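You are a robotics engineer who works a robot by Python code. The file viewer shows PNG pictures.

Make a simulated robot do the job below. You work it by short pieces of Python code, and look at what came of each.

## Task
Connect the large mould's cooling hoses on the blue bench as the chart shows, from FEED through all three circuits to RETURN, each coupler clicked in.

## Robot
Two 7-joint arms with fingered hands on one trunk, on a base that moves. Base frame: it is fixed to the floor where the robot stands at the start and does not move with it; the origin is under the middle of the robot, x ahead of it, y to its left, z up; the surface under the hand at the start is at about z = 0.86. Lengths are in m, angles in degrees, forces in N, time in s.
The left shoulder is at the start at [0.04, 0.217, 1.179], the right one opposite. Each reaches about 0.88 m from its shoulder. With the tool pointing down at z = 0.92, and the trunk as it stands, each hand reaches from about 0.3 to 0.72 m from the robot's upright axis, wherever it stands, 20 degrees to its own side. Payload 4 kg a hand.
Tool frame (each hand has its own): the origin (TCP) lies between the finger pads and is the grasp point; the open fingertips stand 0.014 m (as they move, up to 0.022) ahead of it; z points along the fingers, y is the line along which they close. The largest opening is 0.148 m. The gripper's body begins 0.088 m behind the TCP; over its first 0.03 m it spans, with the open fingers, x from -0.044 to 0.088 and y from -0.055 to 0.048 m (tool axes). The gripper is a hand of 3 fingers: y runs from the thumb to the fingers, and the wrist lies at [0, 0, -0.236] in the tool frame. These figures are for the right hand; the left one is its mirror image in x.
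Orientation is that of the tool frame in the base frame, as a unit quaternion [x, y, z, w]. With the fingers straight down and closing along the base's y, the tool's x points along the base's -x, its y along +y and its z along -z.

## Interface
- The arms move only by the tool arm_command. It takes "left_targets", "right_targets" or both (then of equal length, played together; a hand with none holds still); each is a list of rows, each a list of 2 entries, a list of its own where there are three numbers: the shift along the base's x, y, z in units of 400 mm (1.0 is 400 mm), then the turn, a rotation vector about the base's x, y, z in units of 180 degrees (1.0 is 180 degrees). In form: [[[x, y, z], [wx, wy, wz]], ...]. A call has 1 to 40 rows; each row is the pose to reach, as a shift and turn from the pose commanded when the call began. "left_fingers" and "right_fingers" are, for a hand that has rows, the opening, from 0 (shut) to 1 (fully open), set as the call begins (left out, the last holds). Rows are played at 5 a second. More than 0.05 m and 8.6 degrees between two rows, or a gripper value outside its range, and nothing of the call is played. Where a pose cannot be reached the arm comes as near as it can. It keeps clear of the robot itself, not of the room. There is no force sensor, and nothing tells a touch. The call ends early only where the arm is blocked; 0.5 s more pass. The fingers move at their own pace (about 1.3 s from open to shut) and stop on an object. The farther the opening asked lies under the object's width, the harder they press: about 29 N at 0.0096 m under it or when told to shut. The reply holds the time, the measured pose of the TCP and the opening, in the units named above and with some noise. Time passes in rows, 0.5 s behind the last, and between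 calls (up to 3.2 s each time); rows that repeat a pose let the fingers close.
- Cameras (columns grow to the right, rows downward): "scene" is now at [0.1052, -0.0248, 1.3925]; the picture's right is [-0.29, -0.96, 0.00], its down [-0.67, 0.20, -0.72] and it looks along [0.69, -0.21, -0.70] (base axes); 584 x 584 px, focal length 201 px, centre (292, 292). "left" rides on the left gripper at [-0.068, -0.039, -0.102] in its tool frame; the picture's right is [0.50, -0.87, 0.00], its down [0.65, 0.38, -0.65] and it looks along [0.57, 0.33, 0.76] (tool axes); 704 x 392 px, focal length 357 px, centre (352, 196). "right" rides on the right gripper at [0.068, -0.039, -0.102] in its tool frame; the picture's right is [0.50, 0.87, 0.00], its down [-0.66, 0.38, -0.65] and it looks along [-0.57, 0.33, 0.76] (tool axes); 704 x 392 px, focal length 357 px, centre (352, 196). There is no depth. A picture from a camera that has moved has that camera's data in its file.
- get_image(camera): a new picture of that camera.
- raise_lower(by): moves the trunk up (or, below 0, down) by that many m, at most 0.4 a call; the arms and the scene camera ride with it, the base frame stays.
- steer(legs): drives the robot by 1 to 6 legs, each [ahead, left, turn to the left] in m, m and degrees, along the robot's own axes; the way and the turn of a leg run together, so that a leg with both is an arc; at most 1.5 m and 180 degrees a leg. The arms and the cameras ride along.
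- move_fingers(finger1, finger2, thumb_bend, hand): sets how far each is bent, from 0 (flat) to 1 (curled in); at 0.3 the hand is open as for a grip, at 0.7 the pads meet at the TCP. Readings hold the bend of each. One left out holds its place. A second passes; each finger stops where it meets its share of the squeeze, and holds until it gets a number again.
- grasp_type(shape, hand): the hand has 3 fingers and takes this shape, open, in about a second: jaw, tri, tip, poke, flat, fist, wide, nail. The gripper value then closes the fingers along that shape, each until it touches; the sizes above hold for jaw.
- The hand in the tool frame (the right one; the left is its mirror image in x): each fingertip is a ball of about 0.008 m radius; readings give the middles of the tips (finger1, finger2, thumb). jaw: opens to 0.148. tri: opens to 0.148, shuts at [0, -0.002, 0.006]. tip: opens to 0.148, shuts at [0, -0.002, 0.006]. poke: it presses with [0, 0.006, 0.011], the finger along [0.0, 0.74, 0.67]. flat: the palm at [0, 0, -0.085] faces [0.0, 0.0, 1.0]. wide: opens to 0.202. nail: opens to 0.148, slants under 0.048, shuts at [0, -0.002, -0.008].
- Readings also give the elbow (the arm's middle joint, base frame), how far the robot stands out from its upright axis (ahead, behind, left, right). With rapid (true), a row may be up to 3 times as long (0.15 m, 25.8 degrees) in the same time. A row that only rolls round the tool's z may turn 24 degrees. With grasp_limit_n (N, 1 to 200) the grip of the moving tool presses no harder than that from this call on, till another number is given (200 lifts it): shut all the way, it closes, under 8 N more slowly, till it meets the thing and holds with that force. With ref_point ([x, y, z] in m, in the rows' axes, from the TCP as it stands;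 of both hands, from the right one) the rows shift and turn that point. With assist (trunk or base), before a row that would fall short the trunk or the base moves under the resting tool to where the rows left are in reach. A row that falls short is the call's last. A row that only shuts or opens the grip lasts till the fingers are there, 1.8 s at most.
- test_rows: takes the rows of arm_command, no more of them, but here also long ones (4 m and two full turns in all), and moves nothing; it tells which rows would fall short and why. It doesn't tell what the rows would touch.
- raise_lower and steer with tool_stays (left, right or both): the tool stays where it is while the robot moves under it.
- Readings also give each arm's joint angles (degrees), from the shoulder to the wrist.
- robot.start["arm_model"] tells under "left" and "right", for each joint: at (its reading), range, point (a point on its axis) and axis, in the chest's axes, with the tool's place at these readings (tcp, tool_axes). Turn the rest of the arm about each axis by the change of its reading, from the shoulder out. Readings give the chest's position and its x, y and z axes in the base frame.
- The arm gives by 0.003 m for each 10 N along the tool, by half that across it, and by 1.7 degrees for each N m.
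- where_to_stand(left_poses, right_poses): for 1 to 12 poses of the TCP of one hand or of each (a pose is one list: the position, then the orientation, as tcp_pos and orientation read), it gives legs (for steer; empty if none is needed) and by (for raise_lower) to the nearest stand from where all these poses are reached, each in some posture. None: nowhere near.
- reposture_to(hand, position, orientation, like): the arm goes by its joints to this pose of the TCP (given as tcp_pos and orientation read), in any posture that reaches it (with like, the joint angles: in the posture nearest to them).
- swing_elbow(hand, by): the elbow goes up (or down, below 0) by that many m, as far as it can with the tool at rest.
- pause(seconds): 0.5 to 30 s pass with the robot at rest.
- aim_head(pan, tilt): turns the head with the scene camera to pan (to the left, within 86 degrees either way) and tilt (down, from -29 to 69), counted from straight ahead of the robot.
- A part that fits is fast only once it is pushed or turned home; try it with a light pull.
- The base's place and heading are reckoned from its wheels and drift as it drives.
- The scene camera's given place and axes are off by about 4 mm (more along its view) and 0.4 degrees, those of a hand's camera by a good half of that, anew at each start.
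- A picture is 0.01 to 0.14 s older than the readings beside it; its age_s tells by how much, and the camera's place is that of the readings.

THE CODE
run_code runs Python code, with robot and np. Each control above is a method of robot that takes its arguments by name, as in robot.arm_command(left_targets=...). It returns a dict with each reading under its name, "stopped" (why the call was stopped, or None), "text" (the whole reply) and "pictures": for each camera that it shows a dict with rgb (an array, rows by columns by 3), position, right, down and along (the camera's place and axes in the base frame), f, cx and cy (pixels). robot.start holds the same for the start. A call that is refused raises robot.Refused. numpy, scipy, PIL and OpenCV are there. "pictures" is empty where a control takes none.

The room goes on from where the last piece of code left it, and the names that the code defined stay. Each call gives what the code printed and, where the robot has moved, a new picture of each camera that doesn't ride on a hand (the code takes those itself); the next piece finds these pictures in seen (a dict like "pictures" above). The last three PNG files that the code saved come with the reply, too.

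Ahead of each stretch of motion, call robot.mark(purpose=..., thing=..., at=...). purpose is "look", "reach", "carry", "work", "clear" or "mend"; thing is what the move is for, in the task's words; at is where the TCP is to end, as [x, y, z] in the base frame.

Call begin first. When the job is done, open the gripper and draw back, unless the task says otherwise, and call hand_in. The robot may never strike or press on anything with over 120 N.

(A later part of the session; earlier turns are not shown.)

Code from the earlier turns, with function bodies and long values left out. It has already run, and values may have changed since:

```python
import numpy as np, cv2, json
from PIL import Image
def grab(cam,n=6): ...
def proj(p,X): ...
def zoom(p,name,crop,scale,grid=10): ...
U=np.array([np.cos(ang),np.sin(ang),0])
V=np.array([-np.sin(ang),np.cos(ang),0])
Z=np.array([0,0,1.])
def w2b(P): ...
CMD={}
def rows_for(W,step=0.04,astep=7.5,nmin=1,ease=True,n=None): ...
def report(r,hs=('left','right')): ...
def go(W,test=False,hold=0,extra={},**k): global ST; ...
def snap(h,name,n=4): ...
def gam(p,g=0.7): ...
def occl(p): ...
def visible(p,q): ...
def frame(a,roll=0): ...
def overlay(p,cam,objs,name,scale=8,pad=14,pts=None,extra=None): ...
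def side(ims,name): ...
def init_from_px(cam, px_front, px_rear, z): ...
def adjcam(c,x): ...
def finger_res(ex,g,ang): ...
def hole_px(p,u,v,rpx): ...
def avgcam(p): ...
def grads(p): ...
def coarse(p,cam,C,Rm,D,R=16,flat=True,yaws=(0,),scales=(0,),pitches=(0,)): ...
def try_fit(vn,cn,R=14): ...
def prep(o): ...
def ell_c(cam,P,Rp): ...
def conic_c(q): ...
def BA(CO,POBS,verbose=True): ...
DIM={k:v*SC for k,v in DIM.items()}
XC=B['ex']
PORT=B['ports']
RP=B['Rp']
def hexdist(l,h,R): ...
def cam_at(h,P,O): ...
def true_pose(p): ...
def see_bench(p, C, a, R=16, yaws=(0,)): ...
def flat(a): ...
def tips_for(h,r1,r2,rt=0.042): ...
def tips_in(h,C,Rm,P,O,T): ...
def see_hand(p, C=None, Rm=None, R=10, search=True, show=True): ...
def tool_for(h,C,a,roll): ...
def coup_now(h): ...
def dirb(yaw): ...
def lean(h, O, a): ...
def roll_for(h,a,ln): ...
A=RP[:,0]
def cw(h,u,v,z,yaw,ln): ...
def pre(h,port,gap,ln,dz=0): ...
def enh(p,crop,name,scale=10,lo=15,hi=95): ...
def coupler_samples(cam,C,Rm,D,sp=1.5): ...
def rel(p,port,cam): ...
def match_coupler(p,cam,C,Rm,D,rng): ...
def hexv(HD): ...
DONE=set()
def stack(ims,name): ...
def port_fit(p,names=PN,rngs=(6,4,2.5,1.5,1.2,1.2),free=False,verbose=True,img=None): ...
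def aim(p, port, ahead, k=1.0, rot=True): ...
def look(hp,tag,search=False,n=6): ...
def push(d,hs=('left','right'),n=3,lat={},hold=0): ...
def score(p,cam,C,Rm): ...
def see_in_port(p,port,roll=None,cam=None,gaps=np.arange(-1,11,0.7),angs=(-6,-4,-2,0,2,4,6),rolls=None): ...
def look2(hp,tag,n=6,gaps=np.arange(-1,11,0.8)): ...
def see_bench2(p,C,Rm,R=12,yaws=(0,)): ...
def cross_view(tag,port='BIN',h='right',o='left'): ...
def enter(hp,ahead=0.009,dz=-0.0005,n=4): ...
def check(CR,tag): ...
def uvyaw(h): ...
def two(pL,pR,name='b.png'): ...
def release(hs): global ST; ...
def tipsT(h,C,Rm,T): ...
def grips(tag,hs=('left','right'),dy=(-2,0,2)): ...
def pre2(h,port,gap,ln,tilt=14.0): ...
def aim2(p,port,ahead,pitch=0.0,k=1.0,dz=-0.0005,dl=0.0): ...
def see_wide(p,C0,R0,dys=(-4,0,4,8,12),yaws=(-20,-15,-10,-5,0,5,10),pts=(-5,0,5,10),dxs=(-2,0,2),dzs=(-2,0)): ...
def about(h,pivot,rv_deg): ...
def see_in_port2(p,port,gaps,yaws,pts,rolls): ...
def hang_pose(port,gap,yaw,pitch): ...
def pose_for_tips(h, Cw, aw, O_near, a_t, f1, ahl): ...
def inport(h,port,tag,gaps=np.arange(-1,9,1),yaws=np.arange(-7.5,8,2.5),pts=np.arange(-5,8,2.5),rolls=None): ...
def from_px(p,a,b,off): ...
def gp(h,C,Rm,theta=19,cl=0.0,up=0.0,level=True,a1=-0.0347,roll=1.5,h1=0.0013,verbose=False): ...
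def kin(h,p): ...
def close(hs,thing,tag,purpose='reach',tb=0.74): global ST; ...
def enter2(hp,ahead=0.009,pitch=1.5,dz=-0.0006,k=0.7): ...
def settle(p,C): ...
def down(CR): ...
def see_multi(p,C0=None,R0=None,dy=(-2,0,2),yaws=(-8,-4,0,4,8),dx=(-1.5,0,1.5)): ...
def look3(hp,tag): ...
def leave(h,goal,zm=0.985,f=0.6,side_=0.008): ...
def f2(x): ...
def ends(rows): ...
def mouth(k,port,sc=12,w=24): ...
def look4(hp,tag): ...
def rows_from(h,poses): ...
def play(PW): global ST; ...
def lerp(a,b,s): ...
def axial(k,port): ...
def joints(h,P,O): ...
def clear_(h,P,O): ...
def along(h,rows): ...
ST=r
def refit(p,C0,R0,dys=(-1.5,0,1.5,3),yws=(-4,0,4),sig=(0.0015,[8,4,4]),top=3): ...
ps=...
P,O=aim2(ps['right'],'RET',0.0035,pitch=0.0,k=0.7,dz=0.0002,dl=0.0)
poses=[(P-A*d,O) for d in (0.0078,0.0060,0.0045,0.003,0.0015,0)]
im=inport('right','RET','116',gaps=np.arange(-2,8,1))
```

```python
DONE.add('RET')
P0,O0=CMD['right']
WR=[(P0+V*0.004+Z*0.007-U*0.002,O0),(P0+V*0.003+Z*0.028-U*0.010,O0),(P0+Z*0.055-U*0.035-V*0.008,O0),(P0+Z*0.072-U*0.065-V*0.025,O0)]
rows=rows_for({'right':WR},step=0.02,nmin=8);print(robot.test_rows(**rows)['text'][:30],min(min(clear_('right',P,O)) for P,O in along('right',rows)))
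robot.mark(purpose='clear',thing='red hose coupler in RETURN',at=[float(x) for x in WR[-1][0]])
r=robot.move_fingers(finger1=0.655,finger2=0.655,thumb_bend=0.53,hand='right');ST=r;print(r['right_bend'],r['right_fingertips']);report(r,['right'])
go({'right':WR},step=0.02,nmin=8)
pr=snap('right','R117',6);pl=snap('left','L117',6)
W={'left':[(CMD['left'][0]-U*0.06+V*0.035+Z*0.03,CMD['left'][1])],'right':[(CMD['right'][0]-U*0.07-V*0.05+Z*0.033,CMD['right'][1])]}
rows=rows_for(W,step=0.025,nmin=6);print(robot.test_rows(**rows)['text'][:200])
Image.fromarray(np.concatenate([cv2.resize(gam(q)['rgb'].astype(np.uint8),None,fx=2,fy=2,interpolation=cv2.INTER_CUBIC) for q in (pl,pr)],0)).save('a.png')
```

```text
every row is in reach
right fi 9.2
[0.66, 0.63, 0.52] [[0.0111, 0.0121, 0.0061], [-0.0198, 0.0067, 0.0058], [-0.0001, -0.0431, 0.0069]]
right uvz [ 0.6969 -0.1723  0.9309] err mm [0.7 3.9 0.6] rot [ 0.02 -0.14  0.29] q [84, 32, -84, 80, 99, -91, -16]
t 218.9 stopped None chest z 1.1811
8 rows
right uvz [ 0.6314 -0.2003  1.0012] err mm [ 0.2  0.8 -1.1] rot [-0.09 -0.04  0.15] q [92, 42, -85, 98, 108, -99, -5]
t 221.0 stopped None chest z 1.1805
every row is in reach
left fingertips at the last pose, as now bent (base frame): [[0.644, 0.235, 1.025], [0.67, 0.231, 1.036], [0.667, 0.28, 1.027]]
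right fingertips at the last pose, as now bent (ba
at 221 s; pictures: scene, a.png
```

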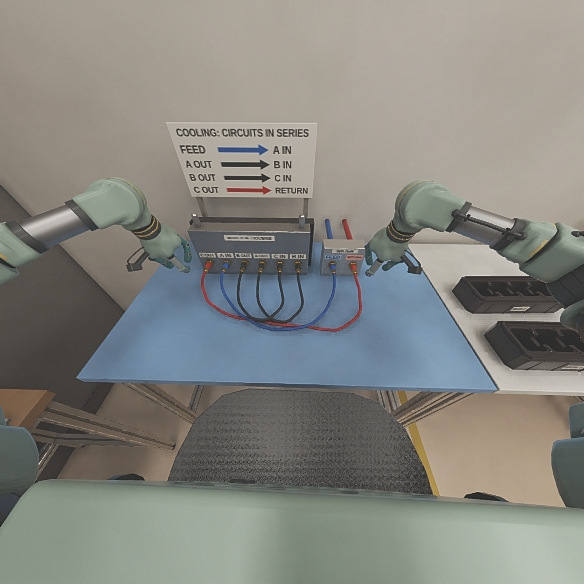

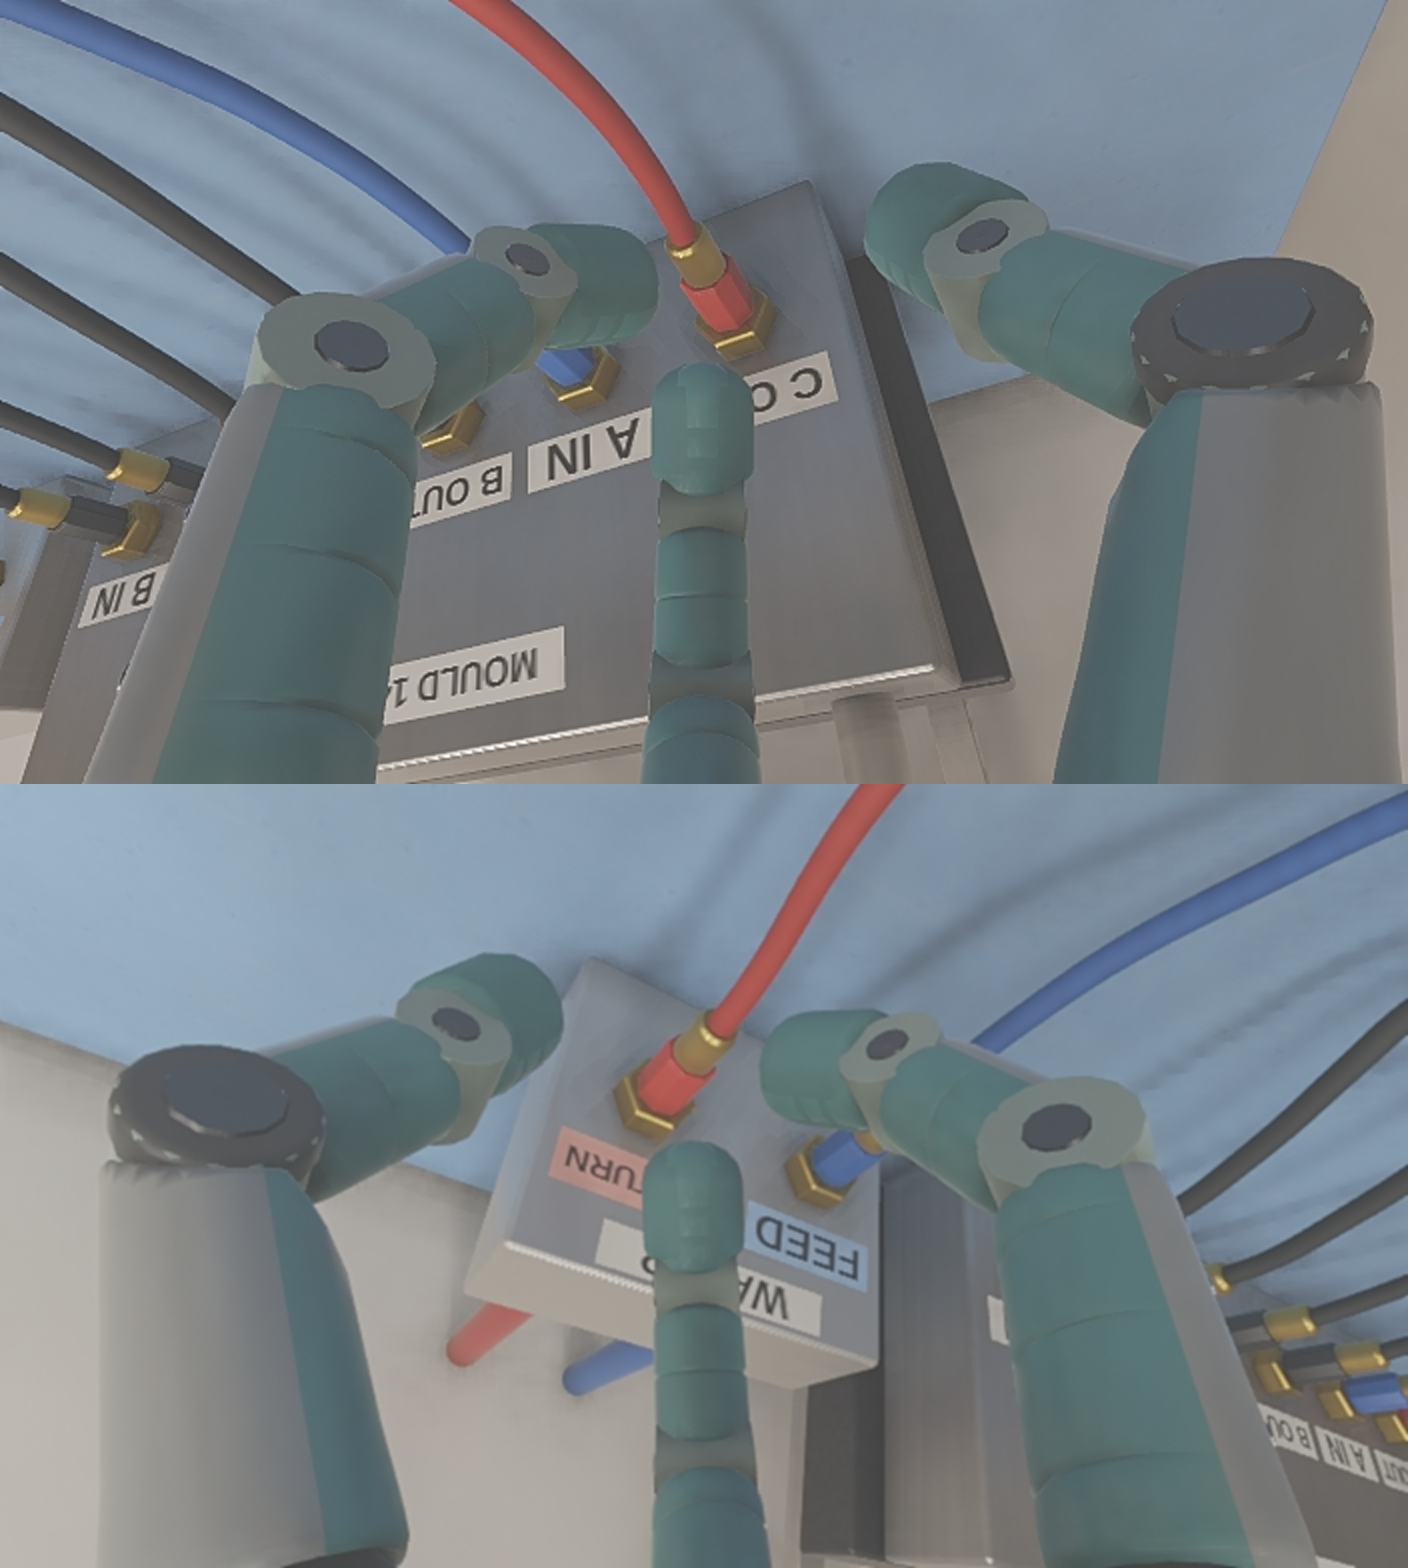

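```python
robot.mark(purpose='clear',thing='hands away from the mould and hoses',at=[float(x) for x in W['right'][-1][0]])
r=go(W,step=0.025,nmin=6,extra=dict(left_fingers=1.0,right_fingers=1.0))
print(r['left_bend'],r['right_bend'])
pr=snap('right','R118',8);pl=snap('left','L118',8);sc=grab('scene',10)
Image.fromarray(np.concatenate([cv2.resize(gam(q)['rgb'].astype(np.uint8),None,fx=2.4,fy=2.4,interpolation=cv2.INTER_CUBIC) for q in (pl,pr)],0)).save('a.png')
zoom(sc,'b.png',(160,115,380,340),6,grid=0)
```

```text
6 rows
left uvz [0.5642 0.4128 1.0365] err mm [-0.7 -1.2  1.5] rot [-0.12  0.19 -0.04] q [100, 68, -88, 105, 116, -99, -16]
right uvz [ 0.5624 -0.2505  1.0349] err mm [ 1.3  0.7 -0.4] rot [-0.09 -0.04  0.15] q [97, 55, -85, 112, 115, -103, -2]
t 222.7 stopped None chest z 1.1812
[0.3, 0.3, 0.3] [0.3, 0.3, 0.31]
at 223 s; pictures: scene, a.png, b.png
```

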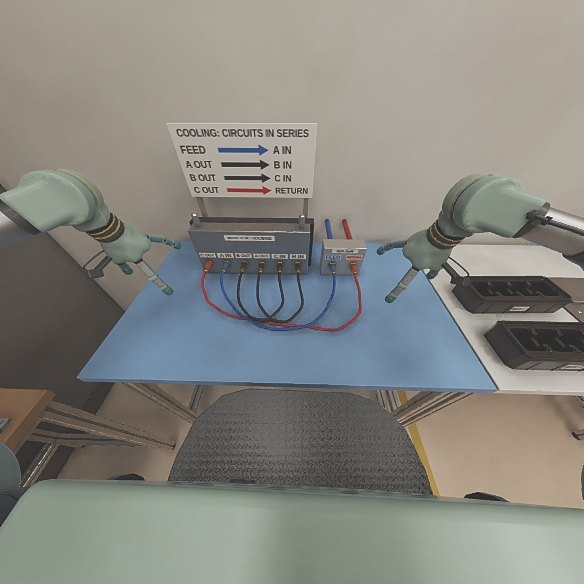

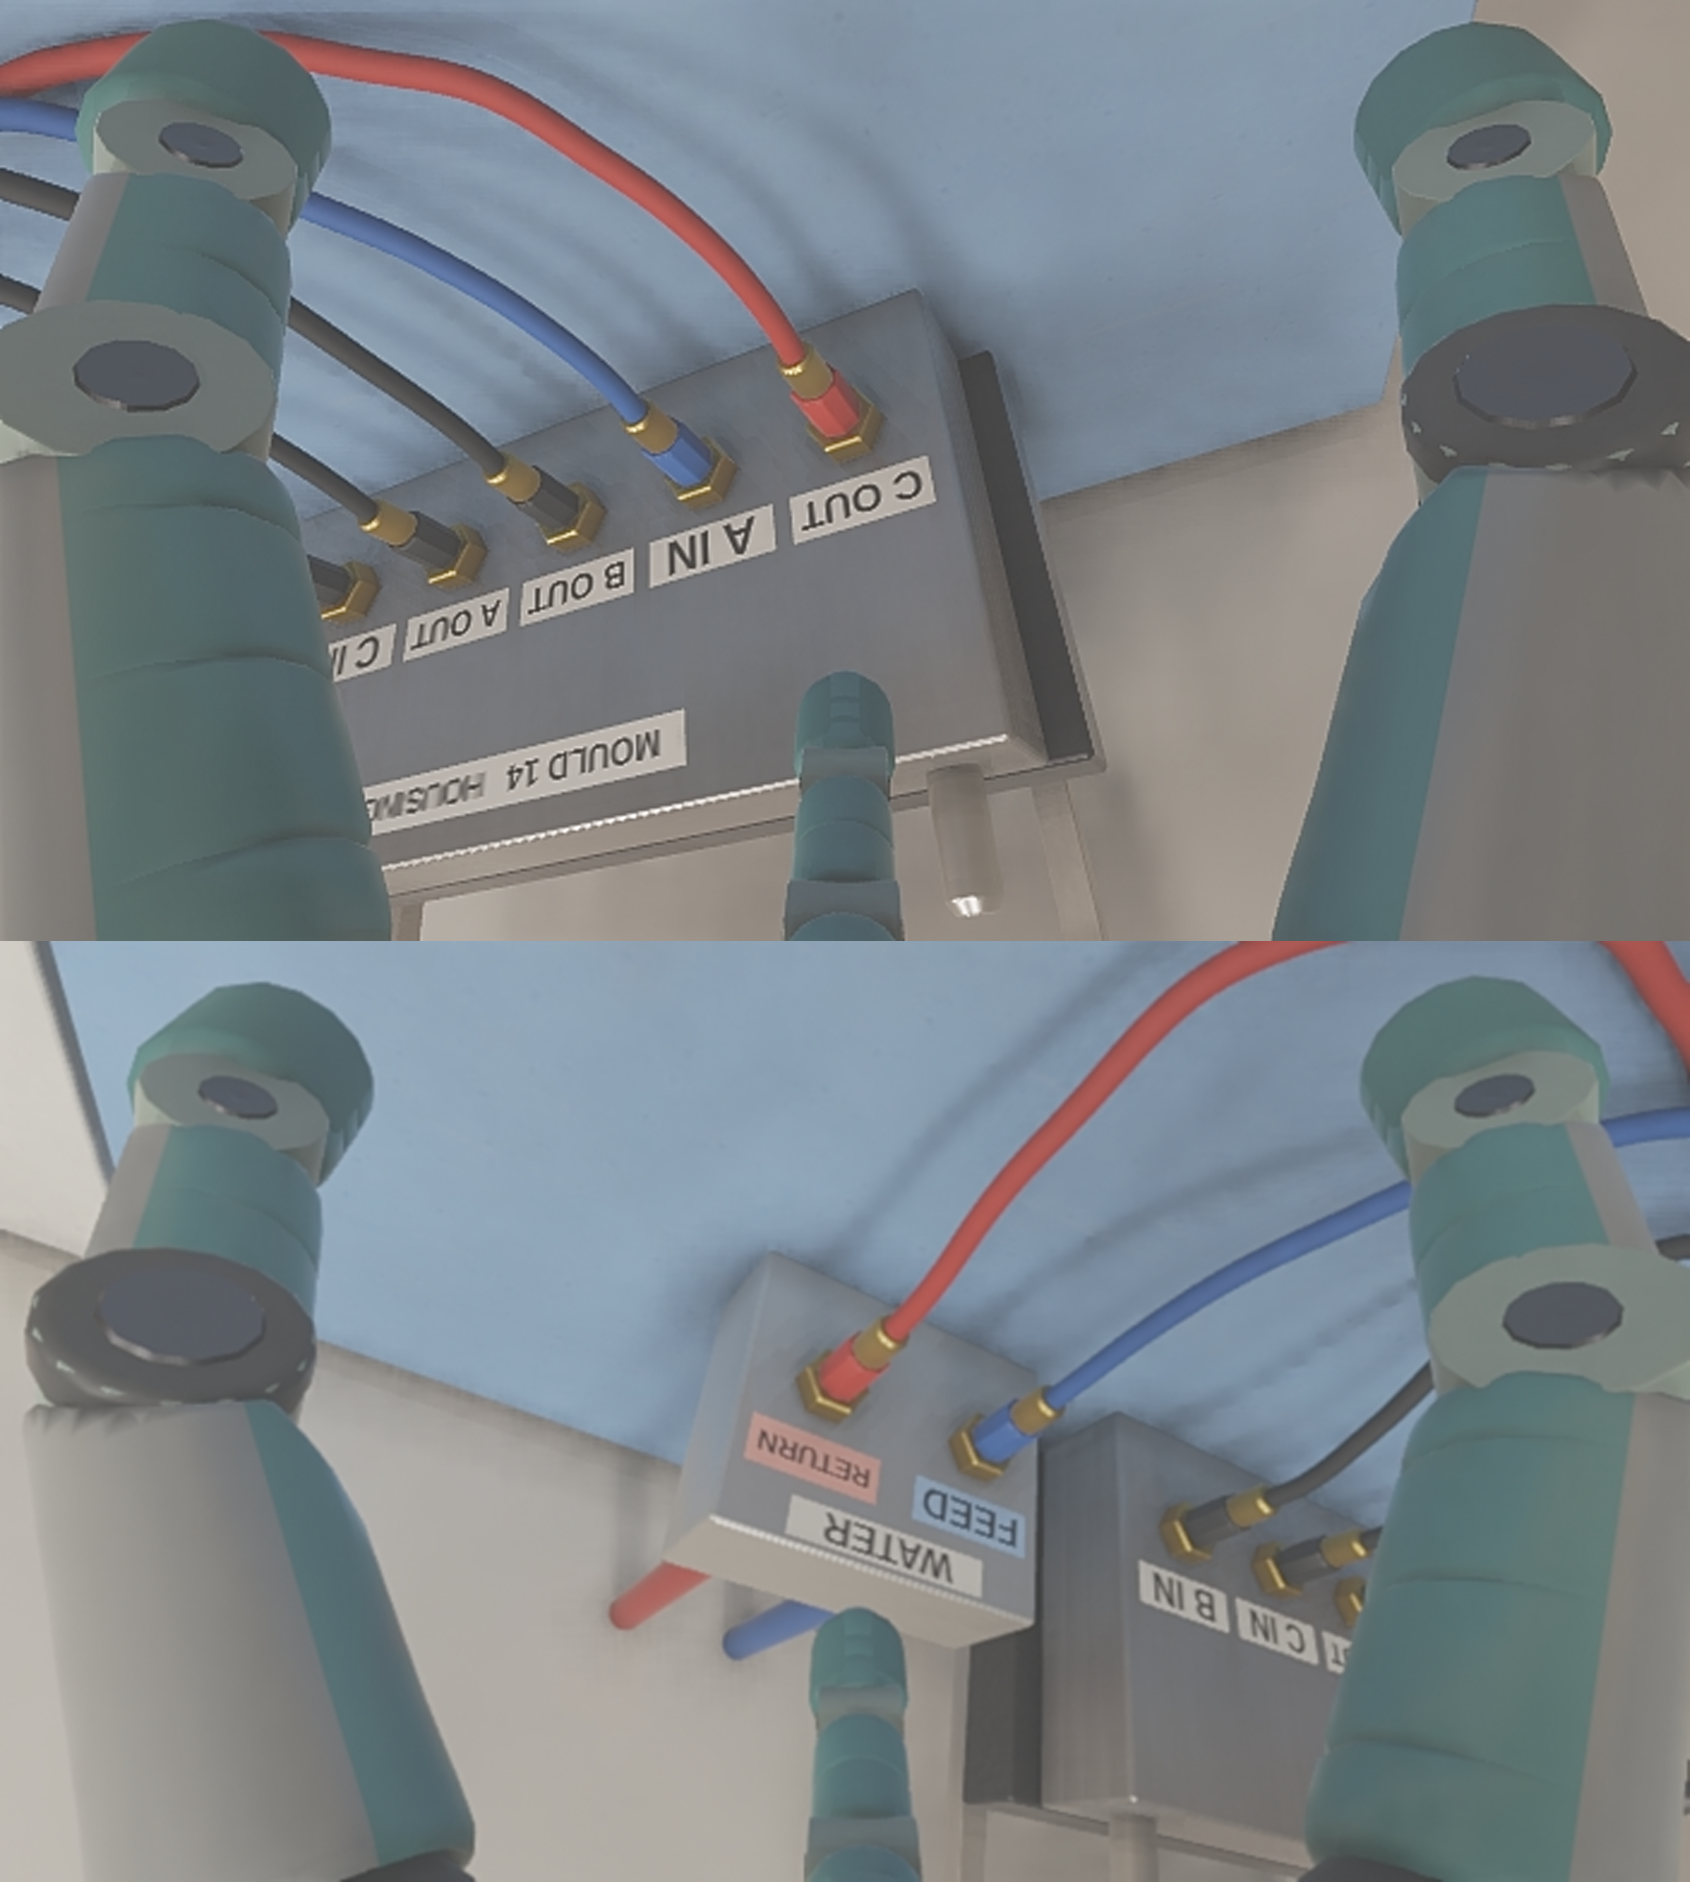

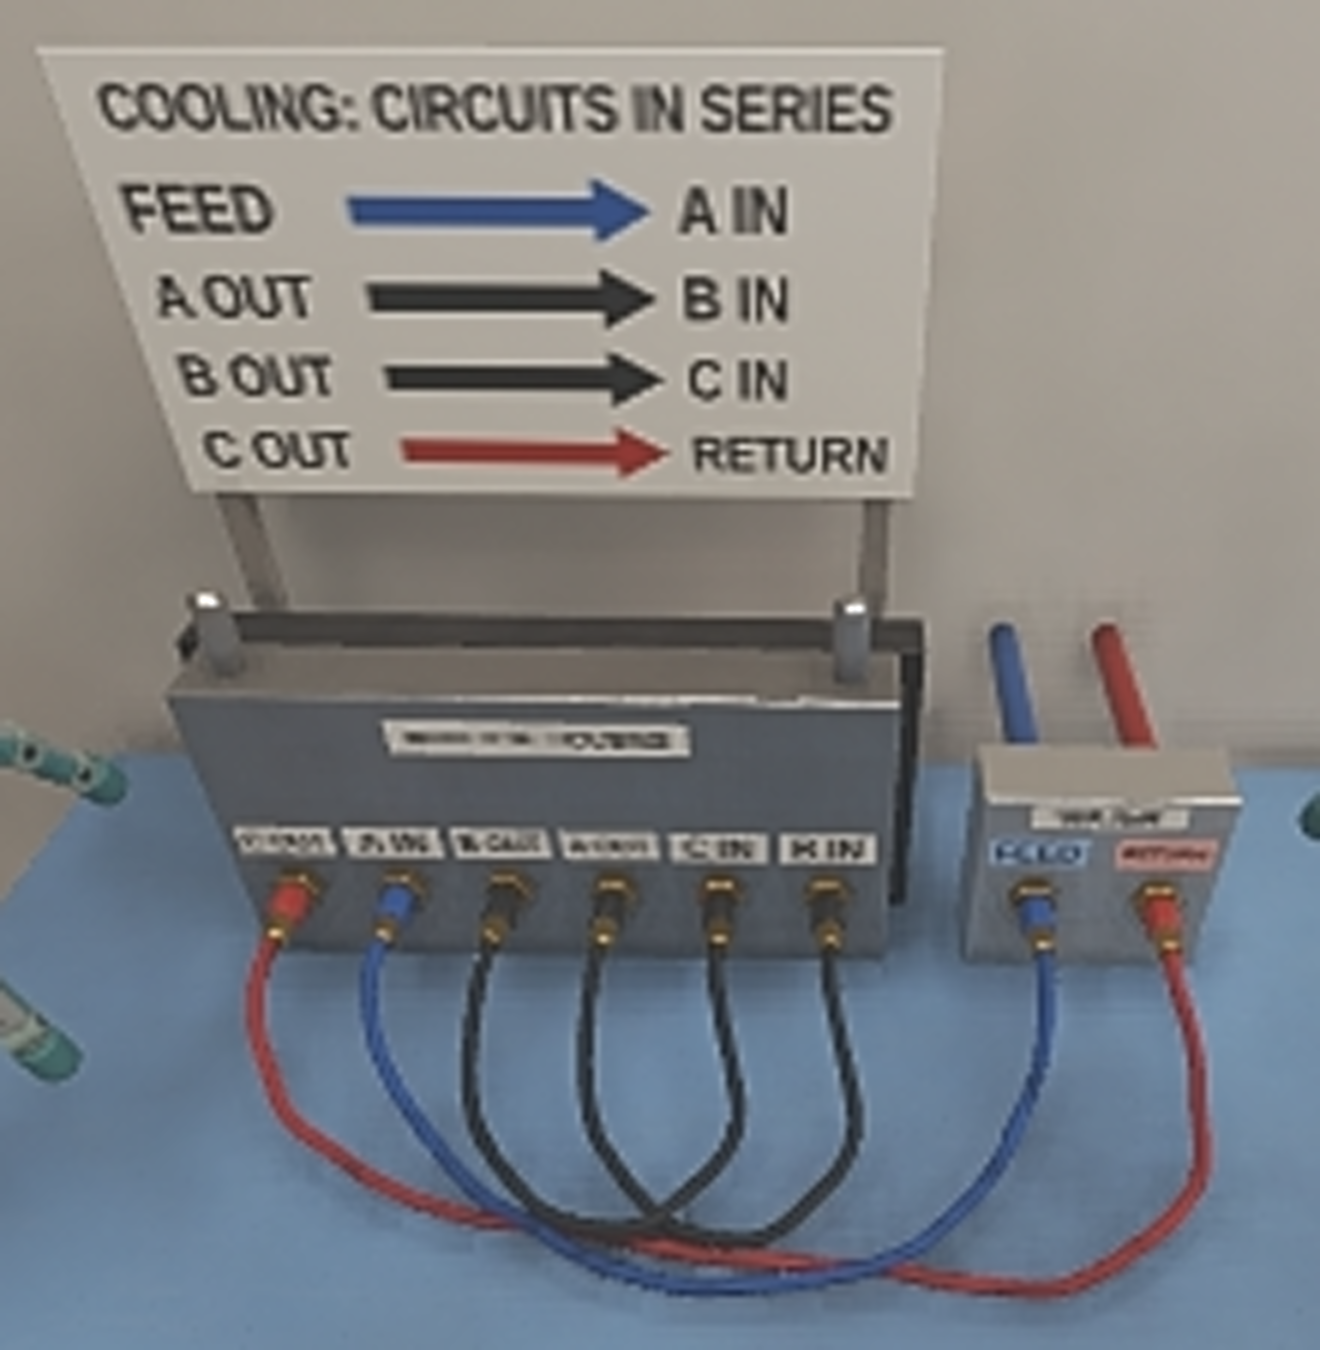

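```python
ims=[]
for q,names in ((pl,('COUT','AIN','BOUT','AOUT')),(pr,('CIN','BIN','FEED','RET'))):
    h=q['cam'];cam=adjcam(avgcam(q),XC[h]);row=[]
    for k in names:
        c=proj(cam,PORT[k]-A*0.012);w=30;x0,y0=int(c[0])-w,int(c[1])-w
        im=q['rgb'][y0:y0+2*w,x0:x0+2*w].astype(float);lo,hi=np.percentile(im,0.3),np.percentile(im,99.7);im=np.clip((im-lo)/(hi-lo),0,1)**0.7*255
        im=np.ascontiguousarray(cv2.resize(im.astype(np.uint8),None,fx=7,fy=7,interpolation=cv2.INTER_CUBIC))
        S=coupler_samples(cam,PORT[k]+A*0.0012,RP,DIM,sp=1.5);S=S[S[:,0]=='f']
        for u,v in S[:,8:10].astype(float): cv2.circle(im,(int((u-x0)*7),int((v-y0)*7)),1,(0,255,0),-1)
        cv2.putText(im,k,(5,22),0,0.8,(255,255,0),2);row.append(im)
    ims.append(np.concatenate(row,1))
Image.fromarray(np.concatenate(ims,0)).save('c.png')
```

```text
at 223 s; pictures: c.png
```

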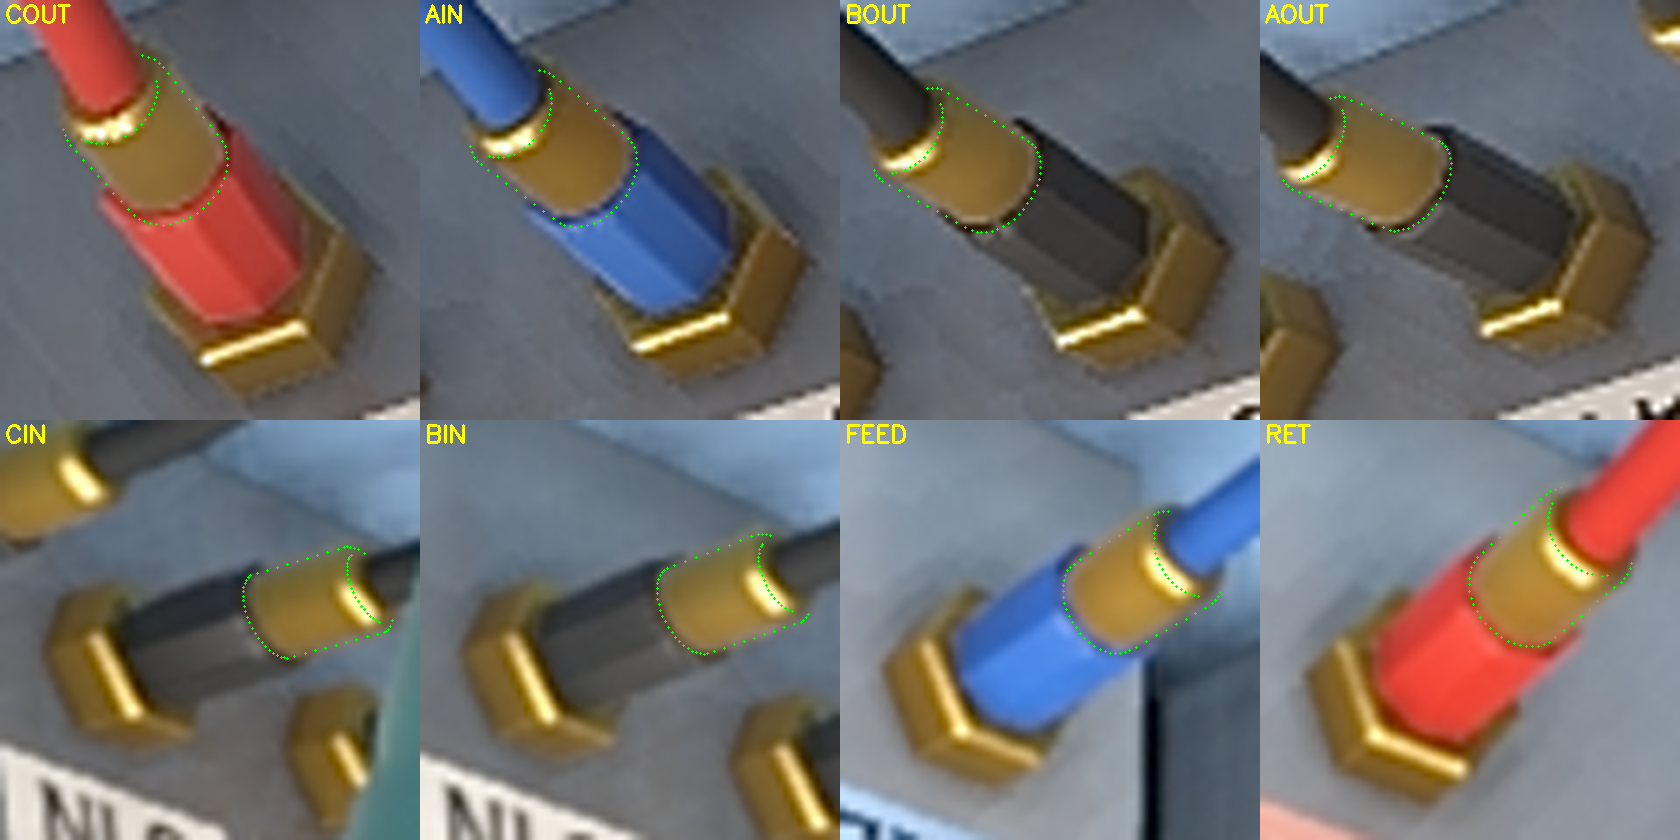

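Request:
hand_in()

```text
Handed in.
```

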